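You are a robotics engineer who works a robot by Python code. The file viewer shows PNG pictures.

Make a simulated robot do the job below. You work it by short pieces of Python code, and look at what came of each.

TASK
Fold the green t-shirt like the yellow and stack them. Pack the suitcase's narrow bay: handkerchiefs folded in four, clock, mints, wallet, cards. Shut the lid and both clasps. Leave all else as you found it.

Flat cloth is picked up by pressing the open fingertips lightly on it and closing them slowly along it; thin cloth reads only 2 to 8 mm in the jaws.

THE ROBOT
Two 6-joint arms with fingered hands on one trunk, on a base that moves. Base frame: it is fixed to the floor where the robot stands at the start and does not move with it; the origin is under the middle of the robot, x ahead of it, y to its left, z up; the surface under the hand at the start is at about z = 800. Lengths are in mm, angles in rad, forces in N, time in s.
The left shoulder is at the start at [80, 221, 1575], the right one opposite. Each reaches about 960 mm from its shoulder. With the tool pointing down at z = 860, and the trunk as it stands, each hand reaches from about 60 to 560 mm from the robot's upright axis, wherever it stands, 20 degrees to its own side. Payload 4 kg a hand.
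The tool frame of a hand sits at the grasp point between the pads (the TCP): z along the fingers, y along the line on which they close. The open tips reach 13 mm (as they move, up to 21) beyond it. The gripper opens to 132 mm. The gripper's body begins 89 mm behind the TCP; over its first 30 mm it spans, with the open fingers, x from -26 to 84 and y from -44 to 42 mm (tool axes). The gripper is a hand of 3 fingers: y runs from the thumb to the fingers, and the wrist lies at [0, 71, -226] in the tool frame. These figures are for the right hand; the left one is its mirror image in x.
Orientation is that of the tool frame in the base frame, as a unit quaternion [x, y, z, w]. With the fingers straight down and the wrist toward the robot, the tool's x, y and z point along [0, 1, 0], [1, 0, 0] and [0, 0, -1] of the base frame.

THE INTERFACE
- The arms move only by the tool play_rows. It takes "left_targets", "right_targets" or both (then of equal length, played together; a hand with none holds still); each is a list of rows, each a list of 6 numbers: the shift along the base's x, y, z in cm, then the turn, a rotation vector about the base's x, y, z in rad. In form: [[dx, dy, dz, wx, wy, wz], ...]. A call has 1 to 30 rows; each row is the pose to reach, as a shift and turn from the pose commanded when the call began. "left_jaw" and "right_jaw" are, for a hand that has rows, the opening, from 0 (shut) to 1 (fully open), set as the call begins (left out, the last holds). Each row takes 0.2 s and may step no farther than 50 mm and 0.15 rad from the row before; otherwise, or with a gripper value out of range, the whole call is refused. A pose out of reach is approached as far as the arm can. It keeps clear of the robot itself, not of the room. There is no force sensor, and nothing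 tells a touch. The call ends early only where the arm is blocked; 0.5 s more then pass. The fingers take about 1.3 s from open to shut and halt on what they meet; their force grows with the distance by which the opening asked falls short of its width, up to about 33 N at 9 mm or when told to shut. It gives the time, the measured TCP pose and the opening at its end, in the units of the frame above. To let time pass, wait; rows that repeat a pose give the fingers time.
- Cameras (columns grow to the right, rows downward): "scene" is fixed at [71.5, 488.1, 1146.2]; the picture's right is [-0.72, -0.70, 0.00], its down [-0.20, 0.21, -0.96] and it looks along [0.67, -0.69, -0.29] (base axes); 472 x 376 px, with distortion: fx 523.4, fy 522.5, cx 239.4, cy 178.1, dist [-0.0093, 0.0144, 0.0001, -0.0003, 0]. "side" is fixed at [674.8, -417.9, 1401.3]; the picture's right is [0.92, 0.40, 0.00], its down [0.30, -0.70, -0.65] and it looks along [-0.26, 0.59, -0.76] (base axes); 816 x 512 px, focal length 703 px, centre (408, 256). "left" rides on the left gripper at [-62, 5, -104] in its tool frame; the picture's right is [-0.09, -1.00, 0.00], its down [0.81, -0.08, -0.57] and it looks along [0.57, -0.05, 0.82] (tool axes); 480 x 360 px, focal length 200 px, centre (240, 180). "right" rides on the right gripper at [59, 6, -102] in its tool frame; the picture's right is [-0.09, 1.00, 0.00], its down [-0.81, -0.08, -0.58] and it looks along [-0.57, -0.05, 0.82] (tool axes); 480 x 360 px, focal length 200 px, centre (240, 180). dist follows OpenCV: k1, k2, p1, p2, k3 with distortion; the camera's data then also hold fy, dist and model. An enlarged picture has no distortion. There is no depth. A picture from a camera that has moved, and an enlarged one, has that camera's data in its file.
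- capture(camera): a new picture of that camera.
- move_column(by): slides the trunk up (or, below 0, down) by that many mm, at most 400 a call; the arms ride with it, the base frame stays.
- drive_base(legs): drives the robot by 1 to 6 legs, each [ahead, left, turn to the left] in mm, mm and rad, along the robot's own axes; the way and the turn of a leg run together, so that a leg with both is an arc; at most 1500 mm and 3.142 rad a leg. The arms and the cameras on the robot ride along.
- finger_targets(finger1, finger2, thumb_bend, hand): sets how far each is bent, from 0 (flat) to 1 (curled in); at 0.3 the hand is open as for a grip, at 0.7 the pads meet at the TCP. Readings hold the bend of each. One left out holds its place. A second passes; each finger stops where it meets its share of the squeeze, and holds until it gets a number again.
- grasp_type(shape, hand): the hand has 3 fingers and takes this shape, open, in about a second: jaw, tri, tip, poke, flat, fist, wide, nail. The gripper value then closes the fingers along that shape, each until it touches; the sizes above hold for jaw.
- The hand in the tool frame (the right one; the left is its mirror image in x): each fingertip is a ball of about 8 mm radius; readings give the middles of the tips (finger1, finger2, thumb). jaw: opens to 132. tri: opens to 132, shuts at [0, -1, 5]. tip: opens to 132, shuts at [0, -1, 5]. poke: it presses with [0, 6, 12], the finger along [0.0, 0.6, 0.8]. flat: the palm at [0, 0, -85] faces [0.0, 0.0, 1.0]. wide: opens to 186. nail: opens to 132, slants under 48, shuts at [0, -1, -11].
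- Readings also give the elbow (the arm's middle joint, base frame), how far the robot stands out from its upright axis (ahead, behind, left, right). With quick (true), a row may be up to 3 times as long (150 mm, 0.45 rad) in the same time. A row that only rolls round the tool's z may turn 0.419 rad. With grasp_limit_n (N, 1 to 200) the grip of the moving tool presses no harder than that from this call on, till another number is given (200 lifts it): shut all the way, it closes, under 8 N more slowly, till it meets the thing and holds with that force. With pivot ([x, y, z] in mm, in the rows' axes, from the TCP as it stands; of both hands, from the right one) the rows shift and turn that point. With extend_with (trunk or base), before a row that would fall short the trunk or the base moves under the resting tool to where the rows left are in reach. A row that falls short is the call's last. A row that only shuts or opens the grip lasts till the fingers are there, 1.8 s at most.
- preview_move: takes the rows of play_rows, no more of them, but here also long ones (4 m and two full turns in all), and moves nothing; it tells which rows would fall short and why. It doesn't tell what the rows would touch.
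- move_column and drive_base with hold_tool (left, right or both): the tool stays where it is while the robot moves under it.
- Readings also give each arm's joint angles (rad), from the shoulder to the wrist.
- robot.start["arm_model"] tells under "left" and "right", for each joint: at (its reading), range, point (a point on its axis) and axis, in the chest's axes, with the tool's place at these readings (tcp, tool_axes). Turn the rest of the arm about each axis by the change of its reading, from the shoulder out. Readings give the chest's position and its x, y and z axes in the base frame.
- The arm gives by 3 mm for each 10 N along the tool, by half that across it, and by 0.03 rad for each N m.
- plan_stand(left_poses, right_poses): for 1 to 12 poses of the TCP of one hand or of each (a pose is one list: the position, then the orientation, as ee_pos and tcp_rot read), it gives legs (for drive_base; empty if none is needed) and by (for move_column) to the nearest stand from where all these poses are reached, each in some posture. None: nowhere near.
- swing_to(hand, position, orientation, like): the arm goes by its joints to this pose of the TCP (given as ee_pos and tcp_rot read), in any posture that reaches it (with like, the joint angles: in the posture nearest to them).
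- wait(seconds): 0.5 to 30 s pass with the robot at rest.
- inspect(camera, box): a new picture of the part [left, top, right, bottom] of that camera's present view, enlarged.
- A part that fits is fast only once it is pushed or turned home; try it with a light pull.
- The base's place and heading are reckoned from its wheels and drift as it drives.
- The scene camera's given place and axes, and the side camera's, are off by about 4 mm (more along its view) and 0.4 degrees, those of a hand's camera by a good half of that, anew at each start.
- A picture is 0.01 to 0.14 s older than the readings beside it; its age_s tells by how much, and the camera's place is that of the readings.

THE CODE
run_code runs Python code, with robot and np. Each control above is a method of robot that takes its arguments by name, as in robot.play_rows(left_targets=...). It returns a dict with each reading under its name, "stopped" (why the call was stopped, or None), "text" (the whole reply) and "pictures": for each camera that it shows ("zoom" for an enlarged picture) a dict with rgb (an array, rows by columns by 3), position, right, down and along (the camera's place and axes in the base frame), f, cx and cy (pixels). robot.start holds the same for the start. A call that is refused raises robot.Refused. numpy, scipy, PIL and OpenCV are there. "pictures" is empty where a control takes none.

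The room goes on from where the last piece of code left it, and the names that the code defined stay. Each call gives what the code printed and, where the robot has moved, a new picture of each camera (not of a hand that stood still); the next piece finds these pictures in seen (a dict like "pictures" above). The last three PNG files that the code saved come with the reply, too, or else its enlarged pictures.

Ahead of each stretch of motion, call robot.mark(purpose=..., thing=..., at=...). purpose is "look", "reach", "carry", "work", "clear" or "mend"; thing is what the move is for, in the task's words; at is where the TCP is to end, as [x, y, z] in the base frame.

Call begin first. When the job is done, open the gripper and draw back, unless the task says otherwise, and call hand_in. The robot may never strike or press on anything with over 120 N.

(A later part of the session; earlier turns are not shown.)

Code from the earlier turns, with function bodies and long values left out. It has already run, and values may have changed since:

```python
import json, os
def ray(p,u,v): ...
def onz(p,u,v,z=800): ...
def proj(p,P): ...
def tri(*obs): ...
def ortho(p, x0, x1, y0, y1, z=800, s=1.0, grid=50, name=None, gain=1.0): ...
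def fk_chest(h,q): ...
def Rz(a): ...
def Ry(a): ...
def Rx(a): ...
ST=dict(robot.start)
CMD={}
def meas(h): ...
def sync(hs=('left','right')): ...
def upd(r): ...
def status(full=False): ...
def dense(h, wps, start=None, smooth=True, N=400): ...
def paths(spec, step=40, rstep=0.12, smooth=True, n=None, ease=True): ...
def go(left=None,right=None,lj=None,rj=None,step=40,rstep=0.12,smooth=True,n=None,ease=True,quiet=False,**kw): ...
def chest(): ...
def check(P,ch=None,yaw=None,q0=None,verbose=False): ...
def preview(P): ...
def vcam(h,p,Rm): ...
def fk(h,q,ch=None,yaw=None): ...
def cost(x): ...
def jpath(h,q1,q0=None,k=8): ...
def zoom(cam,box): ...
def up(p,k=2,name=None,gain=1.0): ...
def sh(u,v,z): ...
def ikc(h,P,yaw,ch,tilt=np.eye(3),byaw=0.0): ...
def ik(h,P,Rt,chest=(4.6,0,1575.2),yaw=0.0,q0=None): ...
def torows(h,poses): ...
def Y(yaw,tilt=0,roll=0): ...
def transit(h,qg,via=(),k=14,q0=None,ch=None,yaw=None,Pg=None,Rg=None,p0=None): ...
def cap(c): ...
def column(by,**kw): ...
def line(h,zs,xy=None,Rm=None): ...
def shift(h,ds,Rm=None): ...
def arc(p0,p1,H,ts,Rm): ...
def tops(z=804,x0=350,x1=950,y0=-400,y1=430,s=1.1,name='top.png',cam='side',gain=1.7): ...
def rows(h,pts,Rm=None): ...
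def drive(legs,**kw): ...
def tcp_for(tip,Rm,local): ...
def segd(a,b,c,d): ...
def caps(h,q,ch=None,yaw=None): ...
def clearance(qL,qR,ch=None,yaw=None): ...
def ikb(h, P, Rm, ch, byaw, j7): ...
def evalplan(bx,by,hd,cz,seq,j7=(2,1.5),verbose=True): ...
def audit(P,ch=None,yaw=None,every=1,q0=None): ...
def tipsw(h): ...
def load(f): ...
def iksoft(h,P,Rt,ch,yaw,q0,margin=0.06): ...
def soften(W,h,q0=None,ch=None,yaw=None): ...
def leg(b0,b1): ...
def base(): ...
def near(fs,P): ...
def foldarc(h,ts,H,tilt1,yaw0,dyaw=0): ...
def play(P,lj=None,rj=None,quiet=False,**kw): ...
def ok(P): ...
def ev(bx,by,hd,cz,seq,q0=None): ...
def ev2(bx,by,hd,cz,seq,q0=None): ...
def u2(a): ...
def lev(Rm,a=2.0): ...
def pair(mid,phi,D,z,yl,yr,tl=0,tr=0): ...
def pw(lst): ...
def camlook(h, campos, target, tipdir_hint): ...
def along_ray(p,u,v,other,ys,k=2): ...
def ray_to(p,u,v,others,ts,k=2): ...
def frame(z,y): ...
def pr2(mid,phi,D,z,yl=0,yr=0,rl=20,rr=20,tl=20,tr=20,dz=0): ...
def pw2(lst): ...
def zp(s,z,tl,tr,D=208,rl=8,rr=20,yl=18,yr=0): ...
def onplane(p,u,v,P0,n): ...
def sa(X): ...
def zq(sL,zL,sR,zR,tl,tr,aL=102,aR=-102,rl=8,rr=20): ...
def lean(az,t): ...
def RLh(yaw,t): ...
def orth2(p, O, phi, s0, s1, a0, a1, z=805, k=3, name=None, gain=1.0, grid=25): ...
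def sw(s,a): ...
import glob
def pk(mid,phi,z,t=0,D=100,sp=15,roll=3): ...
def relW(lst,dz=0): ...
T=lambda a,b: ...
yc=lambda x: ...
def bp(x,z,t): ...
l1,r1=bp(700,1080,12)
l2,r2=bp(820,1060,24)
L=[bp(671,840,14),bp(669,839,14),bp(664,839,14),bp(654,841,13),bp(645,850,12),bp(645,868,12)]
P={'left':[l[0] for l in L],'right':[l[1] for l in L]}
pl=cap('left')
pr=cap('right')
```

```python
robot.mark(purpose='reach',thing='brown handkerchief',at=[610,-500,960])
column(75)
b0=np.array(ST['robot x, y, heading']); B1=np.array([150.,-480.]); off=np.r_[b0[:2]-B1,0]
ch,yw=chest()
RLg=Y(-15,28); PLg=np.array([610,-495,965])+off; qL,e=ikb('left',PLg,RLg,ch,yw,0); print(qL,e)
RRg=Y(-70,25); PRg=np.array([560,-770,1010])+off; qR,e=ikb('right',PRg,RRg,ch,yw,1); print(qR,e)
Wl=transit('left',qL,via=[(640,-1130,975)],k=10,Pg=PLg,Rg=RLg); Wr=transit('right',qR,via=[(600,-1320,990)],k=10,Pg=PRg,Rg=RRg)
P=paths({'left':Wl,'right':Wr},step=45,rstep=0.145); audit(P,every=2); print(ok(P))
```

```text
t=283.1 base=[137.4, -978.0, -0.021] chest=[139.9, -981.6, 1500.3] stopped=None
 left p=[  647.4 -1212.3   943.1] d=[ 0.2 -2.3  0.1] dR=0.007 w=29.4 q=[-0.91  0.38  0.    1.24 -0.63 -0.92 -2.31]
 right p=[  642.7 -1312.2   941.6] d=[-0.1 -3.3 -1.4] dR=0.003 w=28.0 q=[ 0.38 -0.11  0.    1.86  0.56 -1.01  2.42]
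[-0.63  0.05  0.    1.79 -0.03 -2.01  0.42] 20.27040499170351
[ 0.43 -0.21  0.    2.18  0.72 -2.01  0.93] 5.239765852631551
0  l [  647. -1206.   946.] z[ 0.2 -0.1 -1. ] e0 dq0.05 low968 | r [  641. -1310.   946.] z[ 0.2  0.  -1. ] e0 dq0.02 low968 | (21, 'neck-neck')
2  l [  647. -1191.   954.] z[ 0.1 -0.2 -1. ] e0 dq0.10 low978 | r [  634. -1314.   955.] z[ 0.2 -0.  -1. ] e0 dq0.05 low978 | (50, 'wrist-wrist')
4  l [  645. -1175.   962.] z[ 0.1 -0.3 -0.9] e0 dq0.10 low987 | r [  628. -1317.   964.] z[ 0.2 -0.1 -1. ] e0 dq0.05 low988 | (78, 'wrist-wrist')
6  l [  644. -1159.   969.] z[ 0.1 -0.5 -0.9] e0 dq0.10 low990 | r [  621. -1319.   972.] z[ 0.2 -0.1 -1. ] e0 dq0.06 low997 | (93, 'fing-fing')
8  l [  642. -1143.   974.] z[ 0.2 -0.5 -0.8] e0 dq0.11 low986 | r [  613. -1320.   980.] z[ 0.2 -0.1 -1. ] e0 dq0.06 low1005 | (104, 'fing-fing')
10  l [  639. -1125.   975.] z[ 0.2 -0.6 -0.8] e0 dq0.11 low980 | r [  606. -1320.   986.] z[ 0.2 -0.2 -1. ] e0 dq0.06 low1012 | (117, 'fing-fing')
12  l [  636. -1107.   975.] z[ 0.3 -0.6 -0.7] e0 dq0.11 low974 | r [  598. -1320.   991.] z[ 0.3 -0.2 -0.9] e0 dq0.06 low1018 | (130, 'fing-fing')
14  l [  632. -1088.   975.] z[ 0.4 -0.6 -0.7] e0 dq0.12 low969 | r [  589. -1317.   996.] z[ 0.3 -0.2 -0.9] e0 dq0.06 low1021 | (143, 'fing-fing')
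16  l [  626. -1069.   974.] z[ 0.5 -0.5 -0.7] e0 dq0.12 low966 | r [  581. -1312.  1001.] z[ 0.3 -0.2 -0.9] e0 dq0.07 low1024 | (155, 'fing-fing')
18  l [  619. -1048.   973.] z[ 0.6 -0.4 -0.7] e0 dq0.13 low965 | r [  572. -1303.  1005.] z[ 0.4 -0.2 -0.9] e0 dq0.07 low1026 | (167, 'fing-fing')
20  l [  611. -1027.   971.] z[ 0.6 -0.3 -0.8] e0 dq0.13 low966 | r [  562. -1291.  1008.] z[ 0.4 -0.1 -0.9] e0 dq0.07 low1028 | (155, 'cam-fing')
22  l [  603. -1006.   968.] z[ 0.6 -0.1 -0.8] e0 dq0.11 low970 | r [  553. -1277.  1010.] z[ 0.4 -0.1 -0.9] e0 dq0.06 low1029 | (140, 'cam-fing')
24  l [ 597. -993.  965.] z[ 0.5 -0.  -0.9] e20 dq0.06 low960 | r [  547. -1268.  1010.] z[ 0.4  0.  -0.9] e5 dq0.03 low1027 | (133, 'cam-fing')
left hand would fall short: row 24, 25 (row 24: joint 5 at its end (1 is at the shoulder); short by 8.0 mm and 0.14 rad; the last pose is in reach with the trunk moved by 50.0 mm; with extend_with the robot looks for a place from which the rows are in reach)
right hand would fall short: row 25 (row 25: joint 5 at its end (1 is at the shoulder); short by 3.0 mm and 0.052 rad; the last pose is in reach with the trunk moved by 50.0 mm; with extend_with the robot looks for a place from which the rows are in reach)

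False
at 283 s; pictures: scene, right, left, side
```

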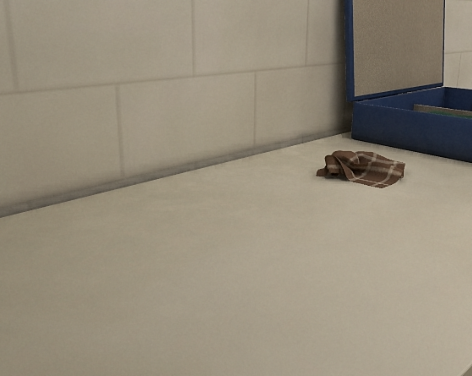

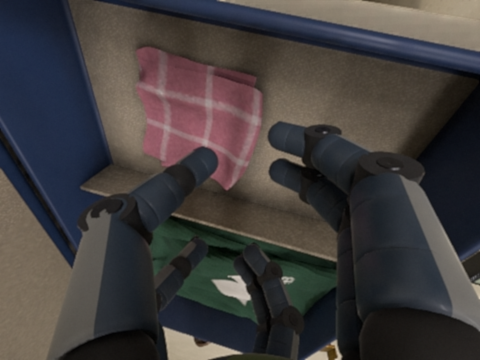

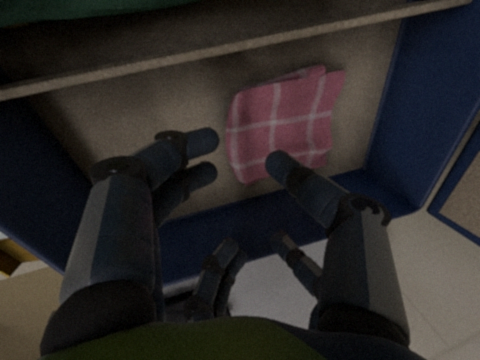

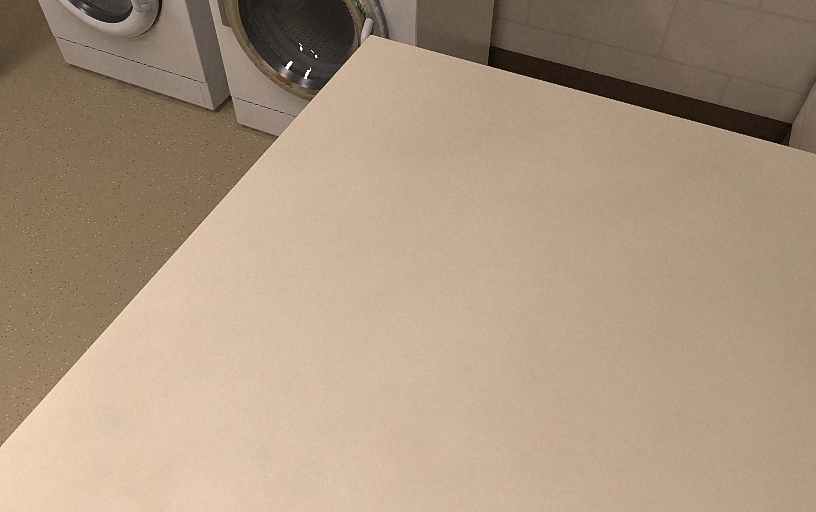

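```python
RLg=Y(-15,36); PLg=np.array([612,-495,955])+off; qL,e=ikb('left',PLg,RLg,ch,yw,0); print(qL,e)
RRg=Y(-70,35,15); PRg=np.array([565,-720,1010])+off; qR,e=ikb('right',PRg,RRg,ch,yw,1); print(qR,e)
Wl=transit('left',qL,via=[(640,-1130,968)],k=10,Pg=PLg,Rg=RLg); Wr=transit('right',qR,via=[(600,-1305,990)],k=10,Pg=PRg,Rg=RRg)
P=paths({'left':Wl,'right':Wr},step=45,rstep=0.145); audit(P,every=4)
if ok(P):
    play(P,lj=0.32,rj=0.3)
    drive([leg(ST['robot x, y, heading'],(150,-480,-0.025))])
    pl=cap('left'); pr=cap('right'); up(pl,2,'a.png',2.2); up(pr,2,'b.png',1.3)
```

```text
[-0.67  0.03  0.    1.79 -0.1  -1.97  0.45] 9.049656931397031e-10
[ 0.49 -0.3   0.    2.14  1.   -1.87  0.85] 1.8842182024190223e-13
0  l [  647. -1205.   945.] z[ 0.2 -0.1 -1. ] e0 dq0.05 low968 | r [  640. -1309.   946.] z[ 0.2  0.  -1. ] e0 dq0.03 low969 | (20, 'neck-neck')
4  l [  645. -1173.   959.] z[ 0.1 -0.3 -0.9] e0 dq0.10 low983 | r [  623. -1308.   968.] z[ 0.2 -0.  -1. ] e0 dq0.06 low990 | (76, 'fing-fing')
8  l [  641. -1139.   967.] z[ 0.2 -0.5 -0.8] e0 dq0.11 low980 | r [  606. -1306.   986.] z[ 0.3 -0.1 -1. ] e0 dq0.06 low1008 | (97, 'fing-fing')
12  l [  635. -1103.   968.] z[ 0.3 -0.6 -0.7] e0 dq0.12 low967 | r [  590. -1300.   996.] z[ 0.4 -0.1 -0.9] e0 dq0.07 low1018 | (121, 'fing-fing')
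16  l [  625. -1063.   966.] z[ 0.5 -0.5 -0.7] e0 dq0.13 low959 | r [  575. -1279.  1004.] z[ 0.4 -0.  -0.9] e0 dq0.07 low1024 | (139, 'fing-fing')
20  l [  610. -1020.   961.] z[ 0.6 -0.2 -0.8] e0 dq0.14 low957 | r [  560. -1245.  1009.] z[ 0.5  0.1 -0.8] e0 dq0.08 low1027 | (118, 'cam-fing')
23  l [ 599. -993.  955.] z[ 0.6 -0.  -0.8] e0 dq0.07 low957 | r [  552. -1218.  1010.] z[ 0.6  0.2 -0.8] e0 dq0.04 low1026 | (97, 'cam-fing')
t=289.9 base=[137.4, -978.0, -0.021] chest=[139.4, -980.7, 1500.4] stopped=None
 left p=[ 599.3 -995.9  955.9] d=[-0.1 -2.9  0.9] dR=0.003 w=43.0 q=[-0.68  0.04  0.    1.8  -0.1  -1.98  0.46]
 right p=[  552.1 -1221.4  1009.6] d=[-0.3 -3.4 -0.4] dR=0.006 w=38.1 q=[ 0.51 -0.3   0.    2.14  1.   -1.89  0.84]
t=293.4 base=[148.5, -488.7, -0.018] chest=[150.2, -488.2, 1500.4] stopped=None
 left p=[ 610.2 -502.9  955.9] d=[-0.1 -2.9  0.9] dR=0.003 w=43.0 q=[-0.68  0.04  0.    1.8  -0.1  -1.98  0.46]
 right p=[ 563.8 -728.7 1009.7] d=[-0.3 -3.4 -0.4] dR=0.007 w=38.1 q=[ 0.51 -0.3   0.    2.14  1.   -1.89  0.84]
at 293 s; pictures: scene, right, left, side, a.png, b.png
```

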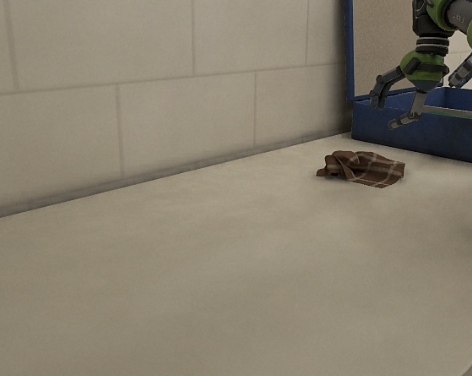

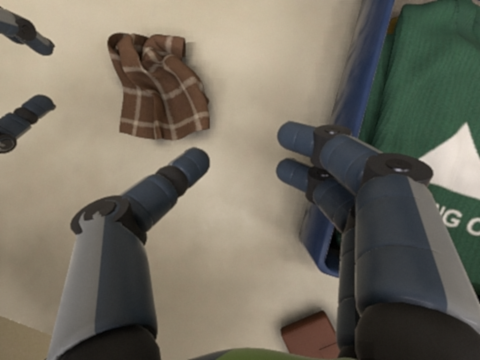

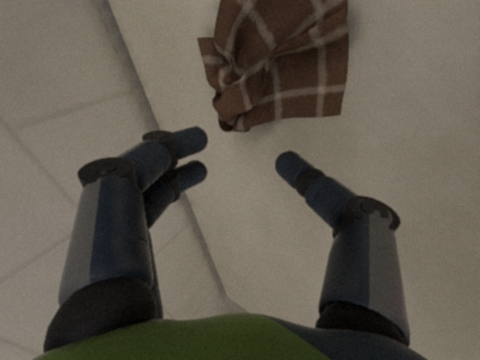

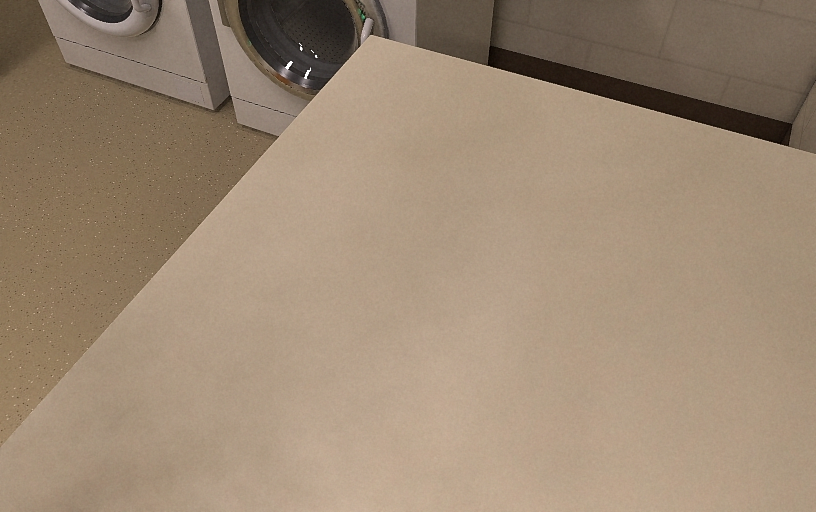

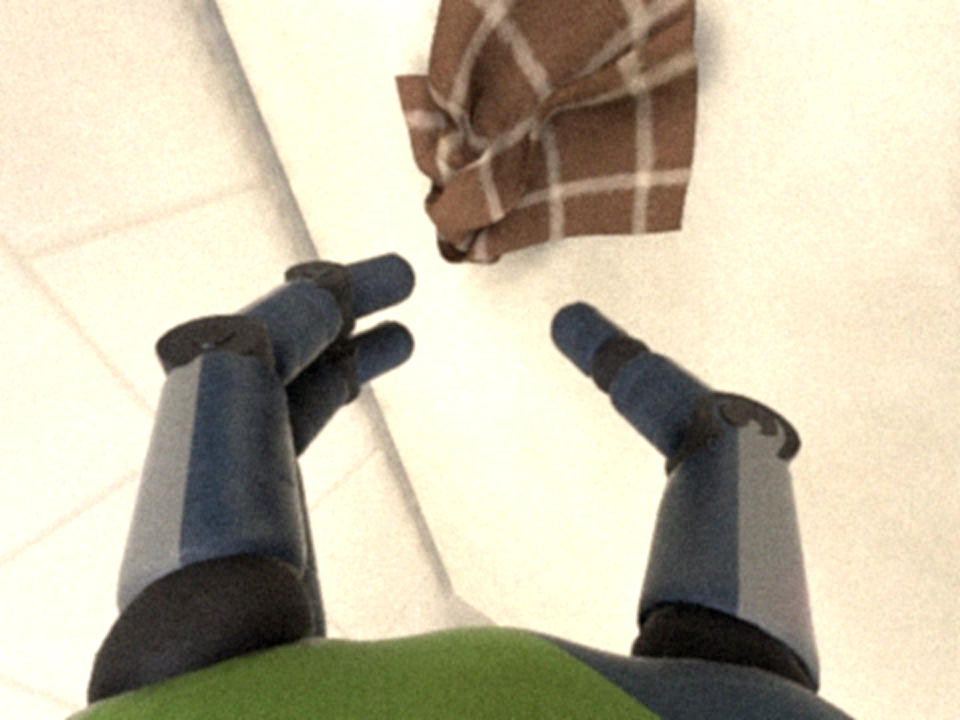

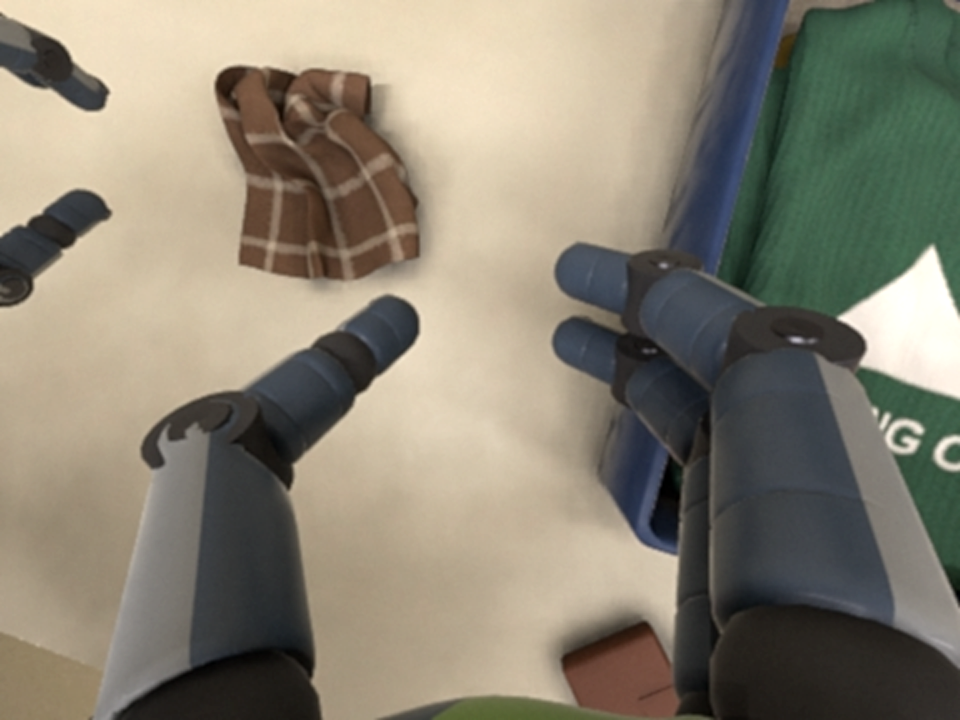

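```python
zl=zoom('left',[185,0,365,135]); zr=zoom('right',[90,20,230,150]); up(zl,2,'a.png',2.3); up(zr,2,'b.png',1.5)
ortho(zl,560,800,-660,-420,z=803,s=3.5,grid=25,name='c.png',gain=2.2)
print('A',tri((pl,680/2,229/2),(pr,238/2,262/2)),onz(pl,680/2,229/2,802))
print('x11',tri((pl,643/2,179/2),(pr,272/2,246/2)),'x21',tri((pl,555/2,191/2),(pr,277/2,185/2)),'x12',tri((pl,640/2,86/2),(pr,312/2,250/2)))
```

```text
A (array([ 593.46, -474.94,  791.65]), [1.7, 1.7]) [ 589.49 -479.16  802.  ]
x11 (array([ 614.69, -502.2 ,  790.61]), [0.6, 0.6]) x21 (array([ 667.51, -497.39,  794.84]), [0.6, 0.6]) x12 (array([ 615.3 , -547.23,  802.57]), [0.9, 0.9])
at 293 s; pictures: a.png, b.png, c.png
```

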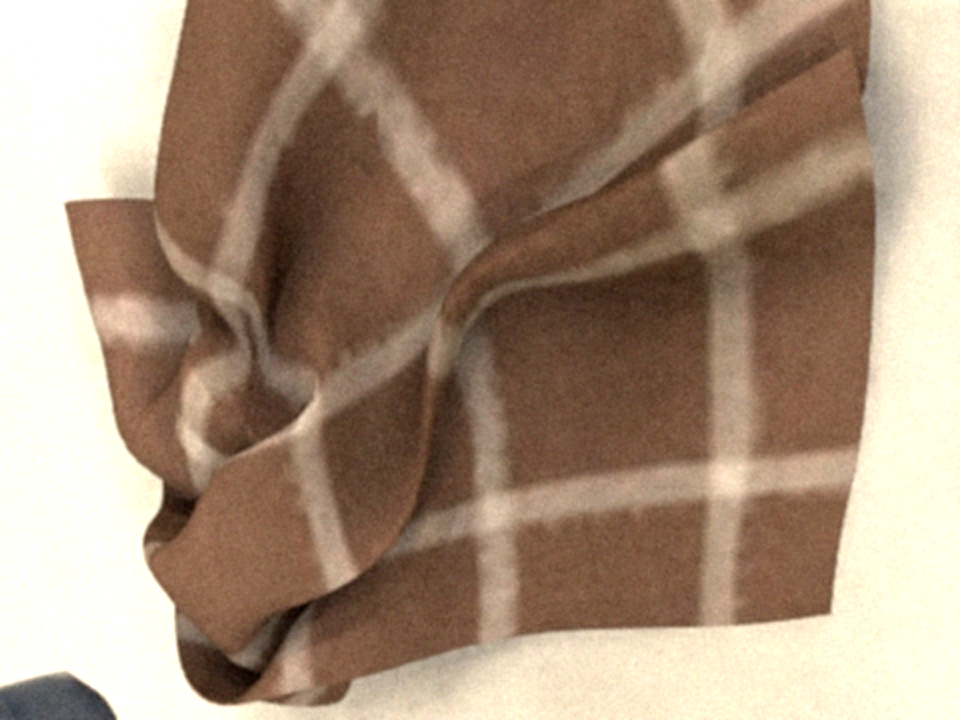

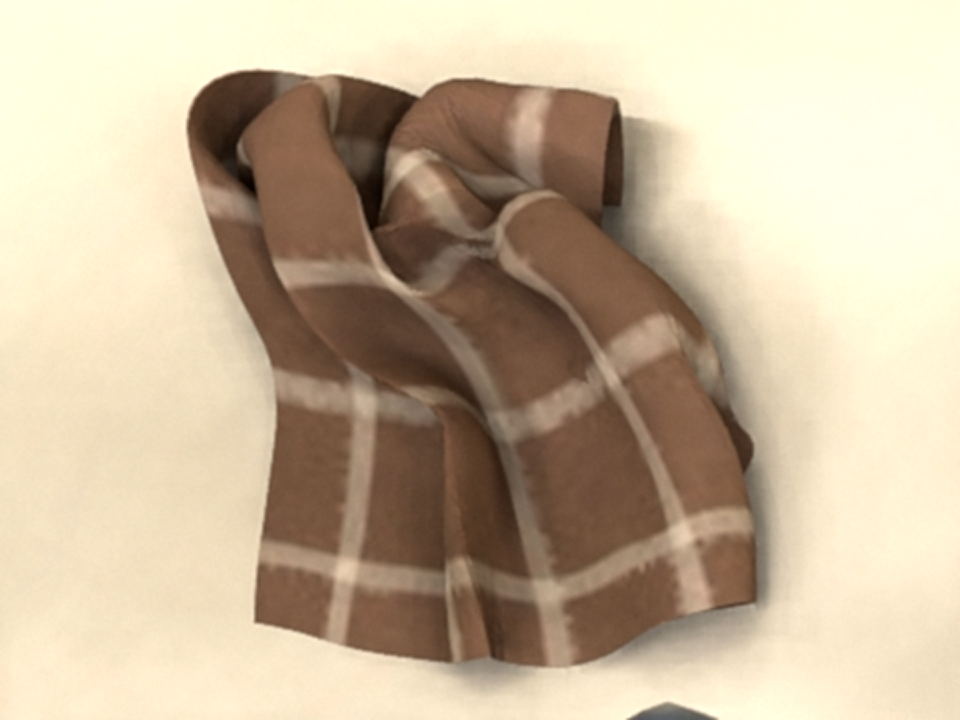

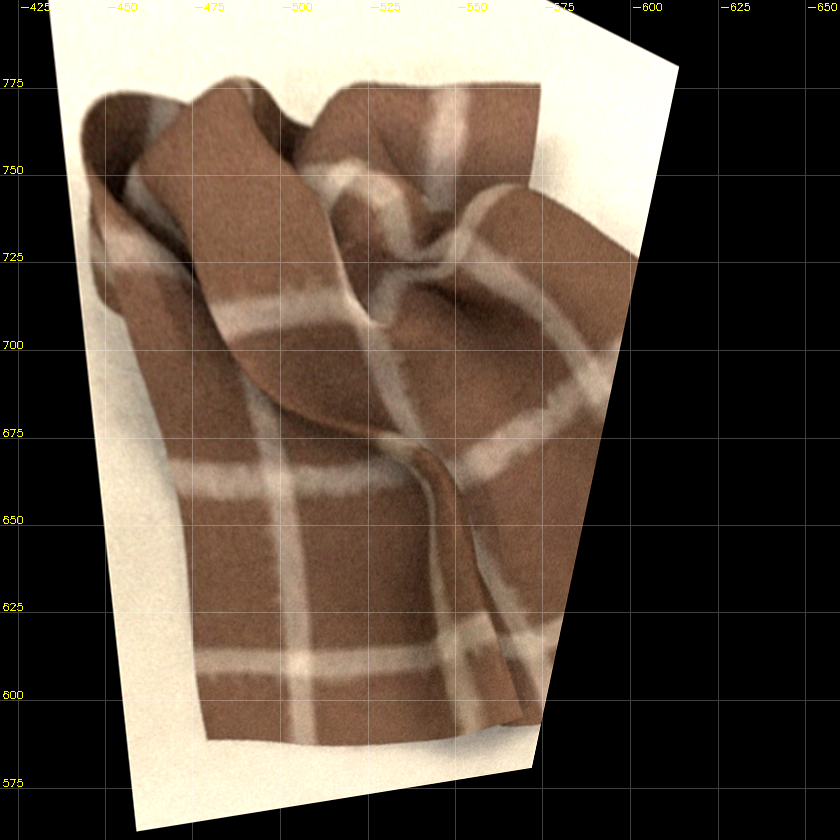

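```python
RL=lev(Y(0),1.2); pL=np.array([626,-495.])
P=paths({'left':[((620,-496,885),Y(-6,16)),((*pL,835),Y(0,2))]},step=32,rstep=0.13)
P['left']+=[(np.array([*pL,z]),RL) for z in (823,815.5,812)]
audit(P,every=3)
if ok(P):
    robot.mark(purpose='reach',thing='brown handkerchief',at=[626,-497,812])
    play(P); print(tipsw('left')); zl=zoom('left',[120,50,380,245]); up(zl,2,'a.png',2.4)
```

```text
0  l [ 612. -499.  941.] z[ 0.5  0.  -0.8] e0 dq0.07 low947 | (103, 'cam-fing')
3  l [ 622. -496.  871.] z[ 0.2  0.  -1. ] e0 dq0.17 low893 | (130, 'cam-tip')
6  l [ 626. -495.  823.] z[ 0.  0. -1.] e0 dq0.09 low852 | (153, 'cam-tip')
8  l [ 626. -495.  812.] z[ 0.  0. -1.] e0 dq0.02 low841 | (158, 'cam-tip')
t=295.6 base=[148.5, -488.7, -0.018] chest=[150.4, -489.6, 1500.5] stopped=None
 left p=[ 625.7 -499.   814.6] d=[-0.3 -4.   2.6] dR=0.010 w=43.4 q=[-0.44  0.45  0.    0.81  0.3  -1.89  0.46]
 right p=[ 563.5 -729.7 1009.6] d=[-0.6 -4.4 -0.5] dR=0.007 w=38.1 q=[ 0.51 -0.3   0.    2.14  1.   -1.89  0.84]
[[ 655.03 -509.86  810.13]
 [ 654.3  -486.46  809.92]
 [ 595.46 -498.7   810.02]]
at 296 s; pictures: scene, left, side, a.png
```

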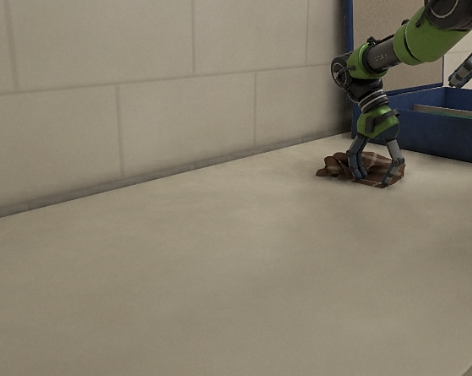

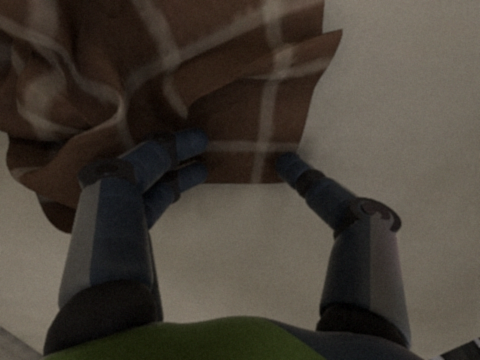

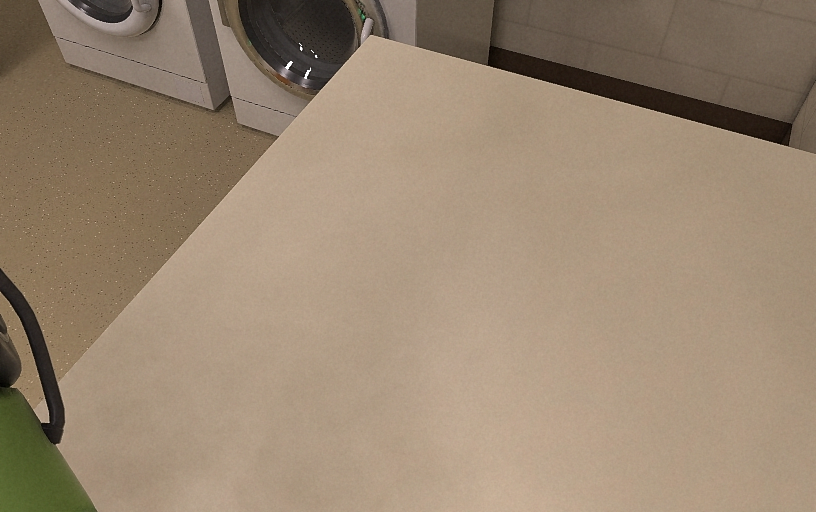

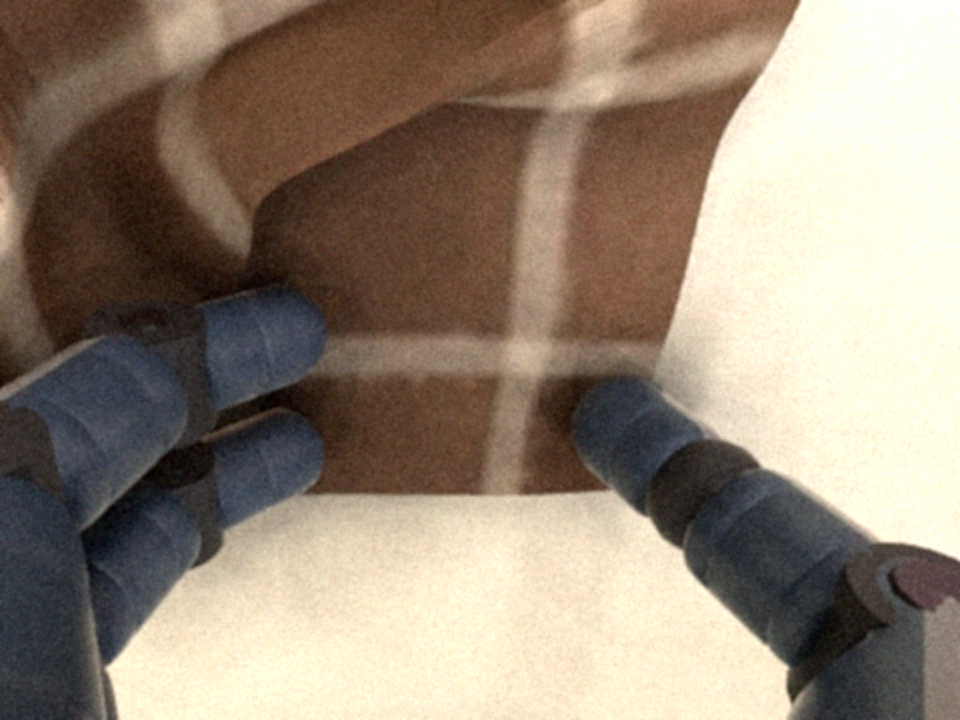

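```python
robot.mark(purpose='work',thing='brown handkerchief',at=[638,-497,812])
P={'left':shift('left',[(d,0,0) for d in np.linspace(1,12,12)])}
play(P,lj=0,grasp_limit_n=7.5); status(True); zl=zoom('left',[120,50,380,245]); up(zl,2,'a.png',2.4)
zs=zoom('scene',[320,135,410,205]); up(zs,2,'b.png',1.8)
```

```text
t=298.7 base=[148.5, -488.7, -0.018] chest=[150.2, -489.7, 1500.4] stopped=None
 left p=[ 638.2 -499.1  815.1] d=[ 0.2 -4.1  3.1] dR=0.008 w=1.4 q=[-0.43  0.5   0.    0.74  0.29 -1.86  0.44]
 right p=[ 563.5 -729.8 1009.6] d=[-0.6 -4.5 -0.5] dR=0.007 w=38.1 q=[ 0.51 -0.3   0.    2.14  1.   -1.89  0.84]
t=298.7 base=[148.5, -488.7, -0.018] chest=[150.2, -489.7, 1500.4] stopped=None
 left p=[ 638.2 -499.1  815.1] d=[ 0.2 -4.1  3.1] dR=0.008 w=1.4 q=[-0.43  0.5   0.    0.74  0.29 -1.86  0.44]
   tips=[[-11.7, 3.5, 5.1], [11.8, 4.0, 5.4], [0.1, -13.6, 4.1]] bend=[0.71, 0.71, 0.67]
 right p=[ 563.5 -729.8 1009.6] d=[-0.6 -4.5 -0.5] dR=0.007 w=38.1 q=[ 0.51 -0.3   0.    2.14  1.   -1.89  0.84]
   tips=[[12.0, 28.5, 4.6], [-12.8, 26.6, 6.2], [0.8, -28.9, 3.2]] bend=[0.58, 0.58, 0.59]
at 299 s; pictures: scene, left, side, a.png, b.png
```

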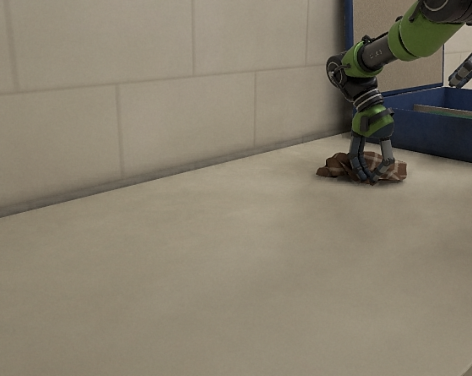

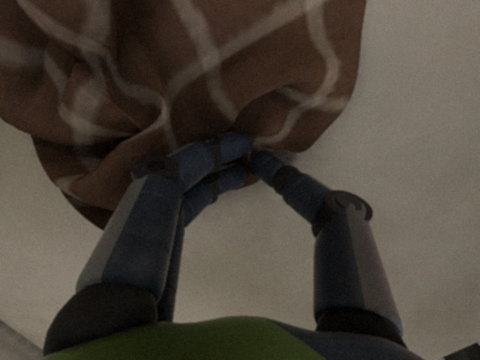

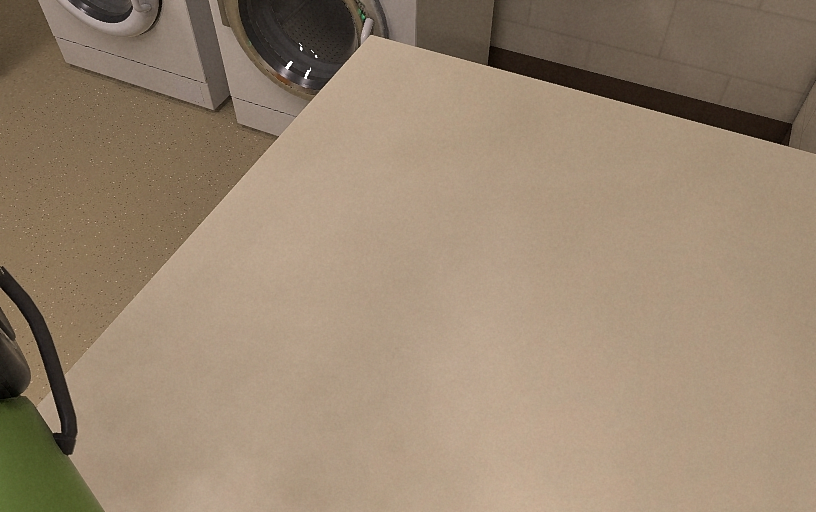

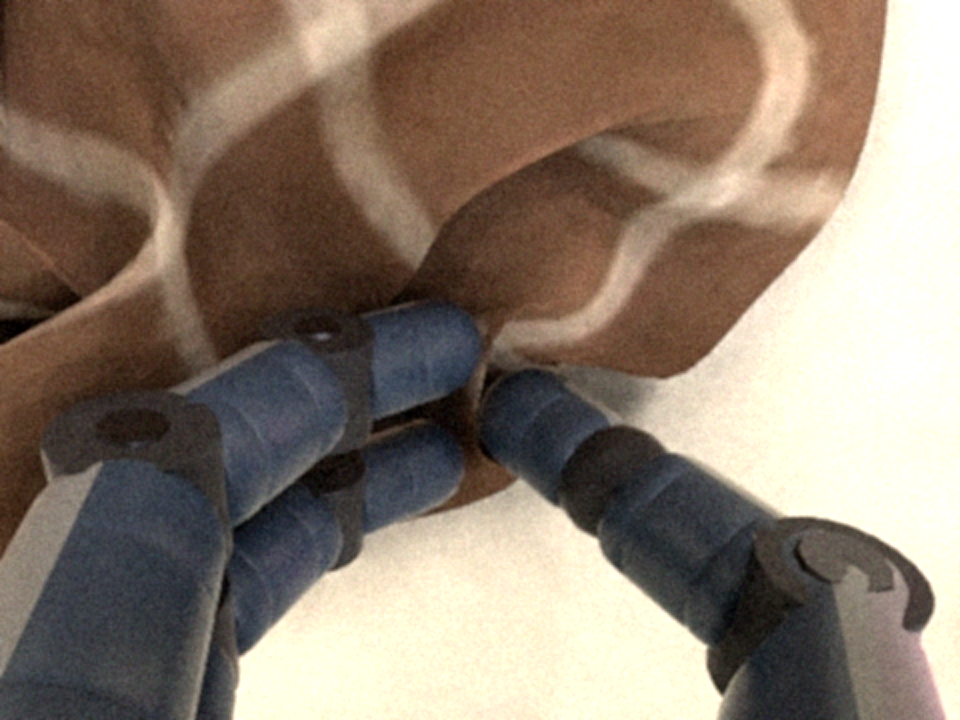

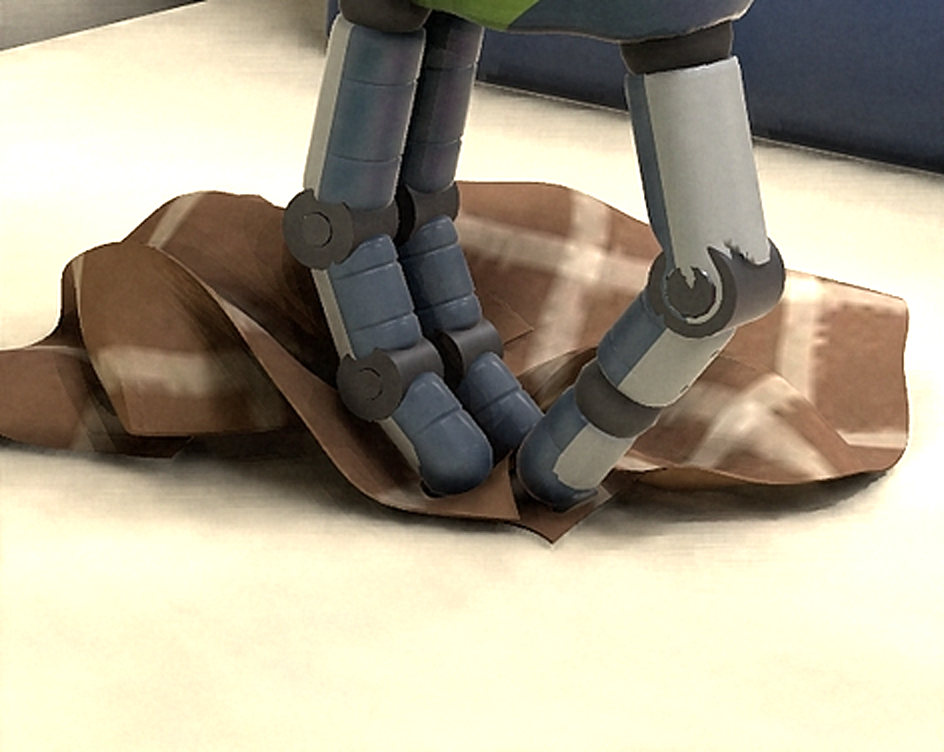

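```python
p0=CMD['left'][0]
P={'left':[(p0+d,Y(0,t)) for d,t in (((0,0,3),0),((0,0,9),0),((-1,0,18),1),((-3,1,32),3),((-6,2,50),8),((-8,3,64),12))]}
if ok(P):
    robot.mark(purpose='work',thing='brown handkerchief',at=[630,-495,876])
    play(P); status(True); zl=zoom('left',[120,50,380,245]); up(zl,2,'a.png',2.4)
    zs=zoom('scene',[320,125,420,205]); up(zs,2,'b.png',1.8)
```

```text
t=300.6 base=[148.5, -488.7, -0.018] chest=[150.9, -489.6, 1500.4] stopped=None
 left p=[ 629.8 -495.5  877.1] d=[-0.2 -3.5  1.1] dR=0.005 w=0.0 q=[-0.48  0.26  0.    1.32  0.25 -2.01  0.55]
 right p=[ 564.1 -729.7 1009.4] d=[ 0.  -4.4 -0.7] dR=0.007 w=38.1 q=[ 0.51 -0.3   0.    2.14  1.   -1.89  0.84]
t=300.6 base=[148.5, -488.7, -0.018] chest=[150.9, -489.6, 1500.4] stopped=None
 left p=[ 629.8 -495.5  877.1] d=[-0.2 -3.5  1.1] dR=0.005 w=0.0 q=[-0.48  0.26  0.    1.32  0.25 -2.01  0.55]
   tips=[[-12.2, 2.4, 5.0], [11.8, 4.0, 5.4], [0.0, -11.5, 4.3]] bend=[0.72, 0.72, 0.67]
 right p=[ 564.1 -729.7 1009.4] d=[ 0.  -4.4 -0.7] dR=0.007 w=38.1 q=[ 0.51 -0.3   0.    2.14  1.   -1.89  0.84]
   tips=[[12.0, 28.5, 4.6], [-12.8, 26.6, 6.2], [0.8, -28.9, 3.2]] bend=[0.58, 0.58, 0.59]
at 301 s; pictures: scene, left, side, a.png, b.png
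```

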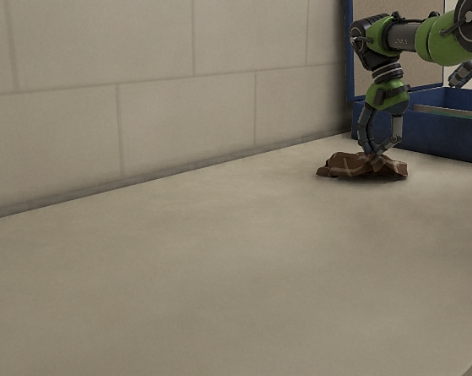

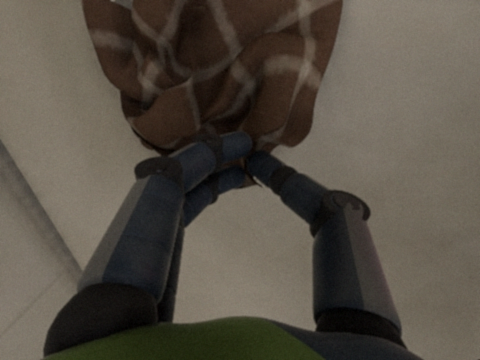

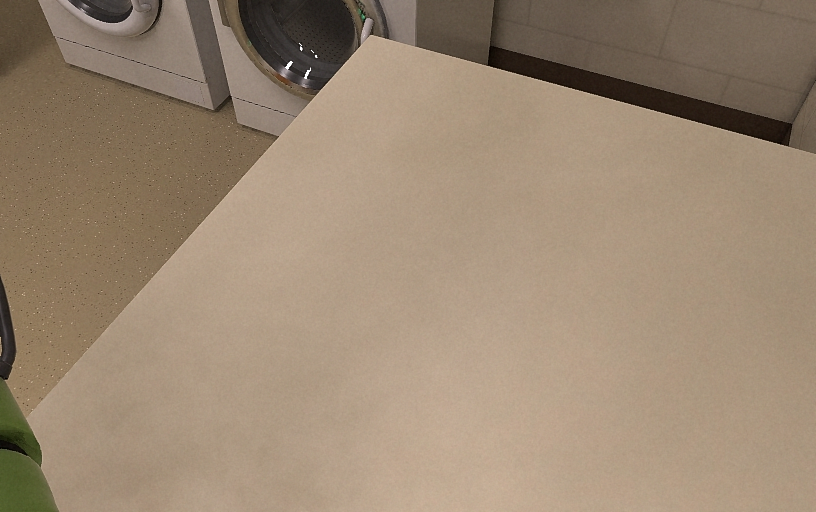

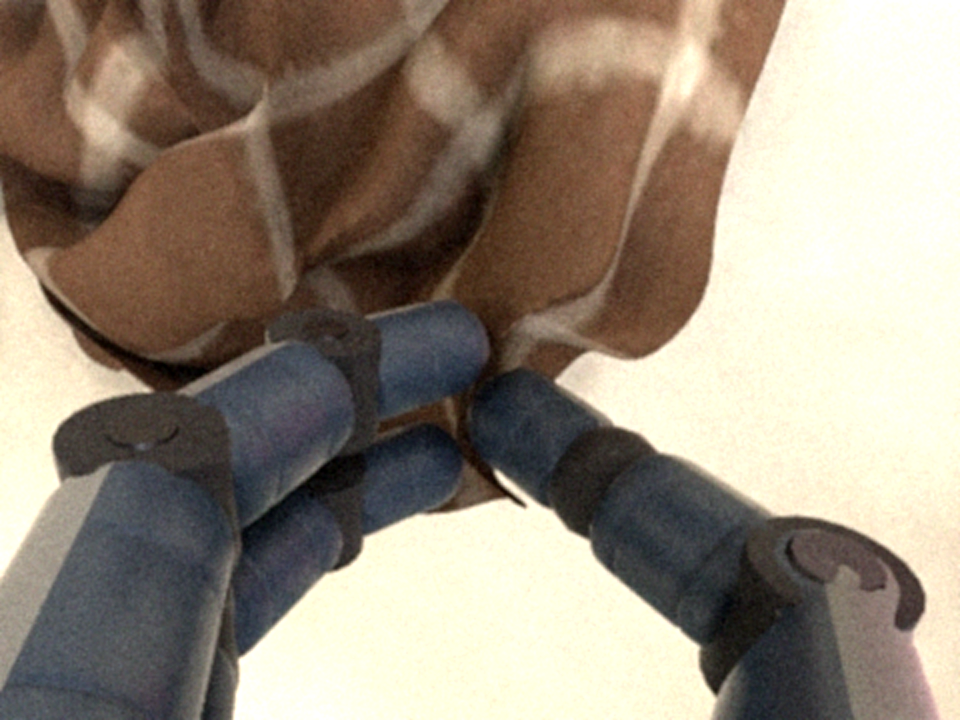

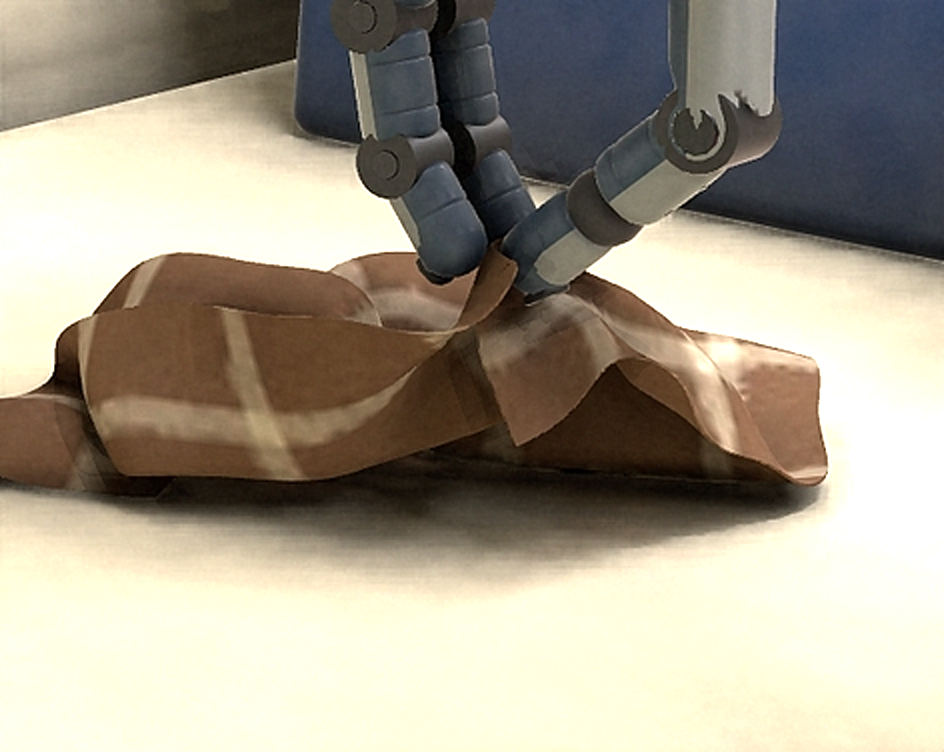

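```python
robot.mark(purpose='work',thing='brown handkerchief',at=[650,-430,1175])
column(65)
ch,yw=chest(); AX=np.array([650,-430.])
RLg=Rz(10)@Y(15,62,-5); qL,e=ikb('left',(*AX,1175),RLg,ch,yw,0.5); print(qL,e)
p,Rm=camlook('right',(AX[0]-205,AX[1]-165,1050),(AX[0]-30,AX[1]-5,925),(1,1,-0.1)); qR,e=ik('right',p,Rm,ch,yw,np.array([-0.12,-0.33,0,1.44,1.61,-1.39,-0.66])); print(p,qR,e)
Wl=transit('left',qL,via=[(640,-470,1060)],k=8,Pg=(*AX,1175),Rg=RLg); Wl=soften(Wl,'left'); Wr=transit('right',qR,via=[(520,-660,1040)],k=8,Pg=p,Rg=Rm)
P=paths({'left':Wl,'right':Wr},step=28,rstep=0.13); audit(P,every=2); print(ok(P))
```

```text
t=302.1 base=[148.5, -488.7, -0.018] chest=[150.7, -489.6, 1565.1] stopped=None
 left p=[ 629.8 -495.8  941.3] d=[-0.2 -3.8  0.6] dR=0.005 w=0.0 q=[-0.48  0.26  0.    1.32  0.24 -2.01  0.55]
 right p=[ 563.9 -730.  1073.6] d=[-0.2 -4.7 -1.2] dR=0.007 w=38.1 q=[ 0.51 -0.3   0.    2.14  1.   -1.89  0.84]
[-0.54 -0.14  0.    2.27 -0.08 -1.66  0.9 ] 3.3912028944878677e-13
[ 523.79 -520.41 1003.63] [ 0.08 -0.31  0.    1.34  1.54 -1.57 -0.76] 2.63470810815962e-13
soften left max lean 1 deg
0  l [ 631. -491.  952.] z[ 0.3 -0.  -1. ] e0 dq0.09 low971 | r [ 556. -718. 1070.] z[ 0.6  0.2 -0.8] e0 dq0.07 low1083 | (125, 'cam-tip')
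2  l [ 635. -483. 1000.] z[ 0.5 -0.  -0.9] e0 dq0.13 low1009 | r [ 527. -684. 1050.] z[ 0.7  0.3 -0.6] e0 dq0.17 low1054 | (112, 'cam-tip')
4  l [ 639. -472. 1051.] z[ 0.6  0.  -0.8] e0 dq0.10 low1048 | r [ 520. -643. 1034.] z[ 0.8  0.5 -0.4] e0 dq0.16 low1027 | (116, 'cam-tip')
6  l [ 643. -459. 1097.] z[ 0.8  0.  -0.7] e0 dq0.07 low1085 | r [ 520. -601. 1021.] z[ 0.8  0.6 -0.2] e0 dq0.16 low993 | (120, 'fing-tip')
8  l [ 647. -444. 1142.] z[ 0.8  0.1 -0.6] e0 dq0.06 low1121 | r [ 522. -556. 1010.] z[ 0.8  0.7 -0. ] e0 dq0.15 low946 | (130, 'fing-tip')
10  l [ 650. -430. 1175.] z[ 0.9  0.1 -0.5] e0 dq0.03 low1127 | r [ 524. -520. 1004.] z[0.7 0.7 0.1] e0 dq0.08 low915 | (147, 'fing-tip')
right hand would fall short: row 3, 4, 5, 6, 7, 8, 9, 10, 11 (row 3: the arm would meet the robot's body; short by 8.0 mm and 0.035 rad; another posture of the arm reaches the last pose; with extend_with the robot looks for a place from which the rows are in reach)

False
at 303 s; pictures: scene, right, left, side
```

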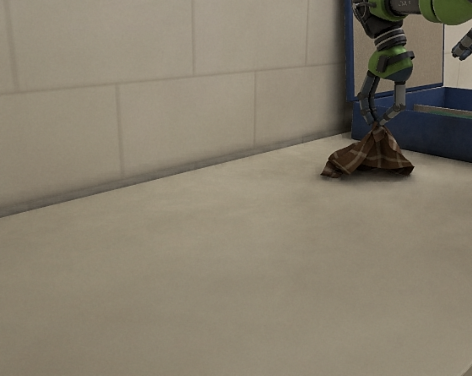

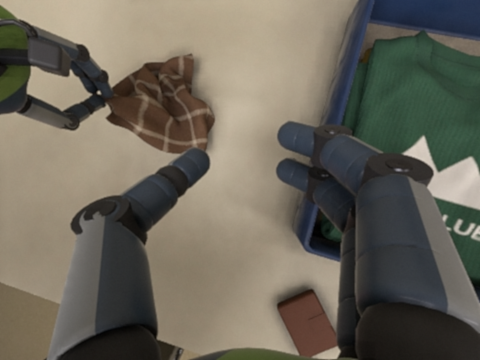

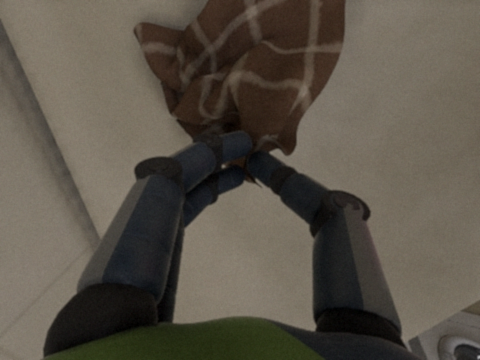

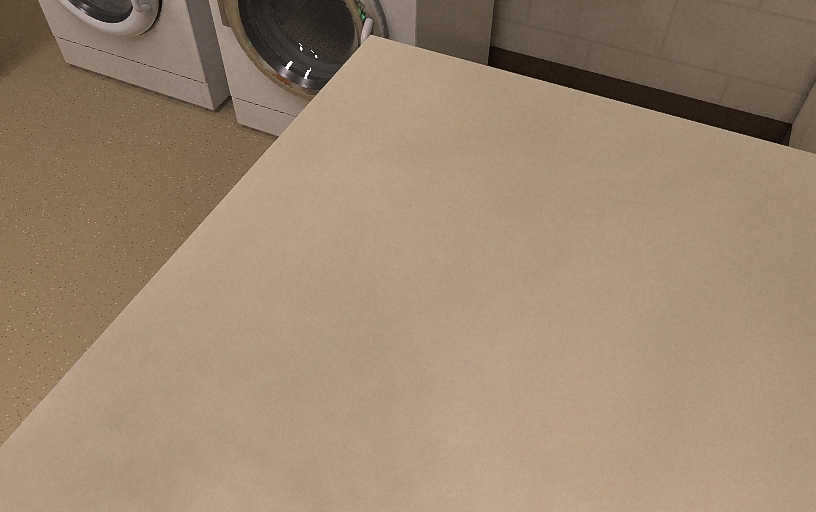

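```python
Wr=transit('right',qR,via=[(565,-640,1045)],k=8,Pg=p,Rg=Rm)
P=paths({'left':Wl,'right':Wr},step=28,rstep=0.13); audit(P,every=2)
if ok(P):
    play(P,rj=0.35); status(True)
    upd(robot.wait(seconds=0.5))
    pl=cap('left'); pr=cap('right'); zs=zoom('scene',[260,0,440,200]); up(zs,2,'a.png',1.9); up(pr,2,'b.png',1.4); up(pl,2,'c.png',2.2)
```

```text
0  l [ 631. -491.  952.] z[ 0.3 -0.  -1. ] e0 dq0.09 low972 | r [ 564. -715. 1071.] z[ 0.6  0.3 -0.8] e0 dq0.07 low1085 | (121, 'cam-tip')
2  l [ 635. -484.  995.] z[ 0.5 -0.  -0.9] e0 dq0.12 low1005 | r [ 565. -677. 1058.] z[ 0.7  0.4 -0.6] e0 dq0.15 low1063 | (91, 'cam-tip')
4  l [ 638. -475. 1041.] z[ 0.6  0.  -0.8] e0 dq0.10 low1040 | r [ 565. -637. 1044.] z[ 0.7  0.5 -0.4] e0 dq0.15 low1039 | (87, 'cam-tip')
6  l [ 643. -462. 1089.] z[ 0.7  0.  -0.7] e0 dq0.08 low1078 | r [ 558. -595. 1029.] z[ 0.8  0.6 -0.2] e0 dq0.17 low1006 | (97, 'fing-tip')
8  l [ 647. -445. 1139.] z[ 0.8  0.1 -0.6] e0 dq0.07 low1118 | r [ 541. -552. 1014.] z[ 0.7  0.7 -0. ] e0 dq0.17 low951 | (116, 'fing-tip')
10  l [ 650. -430. 1175.] z[ 0.9  0.1 -0.5] e0 dq0.03 low1127 | r [ 524. -520. 1004.] z[0.7 0.7 0.1] e0 dq0.09 low915 | (147, 'fing-tip')
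t=305.4 base=[148.5, -488.7, -0.018] chest=[149.7, -489.0, 1565.1] stopped=None
 left p=[ 649.8 -433.1 1176.7] d=[-0.2 -3.1  1.7] dR=0.004 w=0.0 q=[-0.56 -0.14  0.    2.28 -0.09 -1.67  0.91]
 right p=[ 523.2 -524.2 1003.6] d=[-0.6 -3.8 -0. ] dR=0.007 w=45.5 q=[ 0.1  -0.32  0.    1.36  1.52 -1.59 -0.76]
t=305.4 base=[148.5, -488.7, -0.018] chest=[149.7, -489.0, 1565.1] stopped=None
 left p=[ 649.8 -433.1 1176.7] d=[-0.2 -3.1  1.7] dR=0.004 w=0.0 q=[-0.56 -0.14  0.    2.28 -0.09 -1.67  0.91]
   tips=[[-12.2, 2.4, 5.0], [11.8, 4.0, 5.4], [0.0, -11.5, 4.3]] bend=[0.72, 0.72, 0.67]
 right p=[ 523.2 -524.2 1003.6] d=[-0.6 -3.8 -0. ] dR=0.007 w=45.5 q=[ 0.1  -0.32  0.    1.36  1.52 -1.59 -0.76]
   tips=[[12.1, 30.6, 5.6], [-12.2, 30.8, 6.0], [0.5, -32.0, 3.8]] bend=[0.56, 0.56, 0.56]
at 307 s; pictures: scene, right, left, side, a.png, b.png, c.png
```

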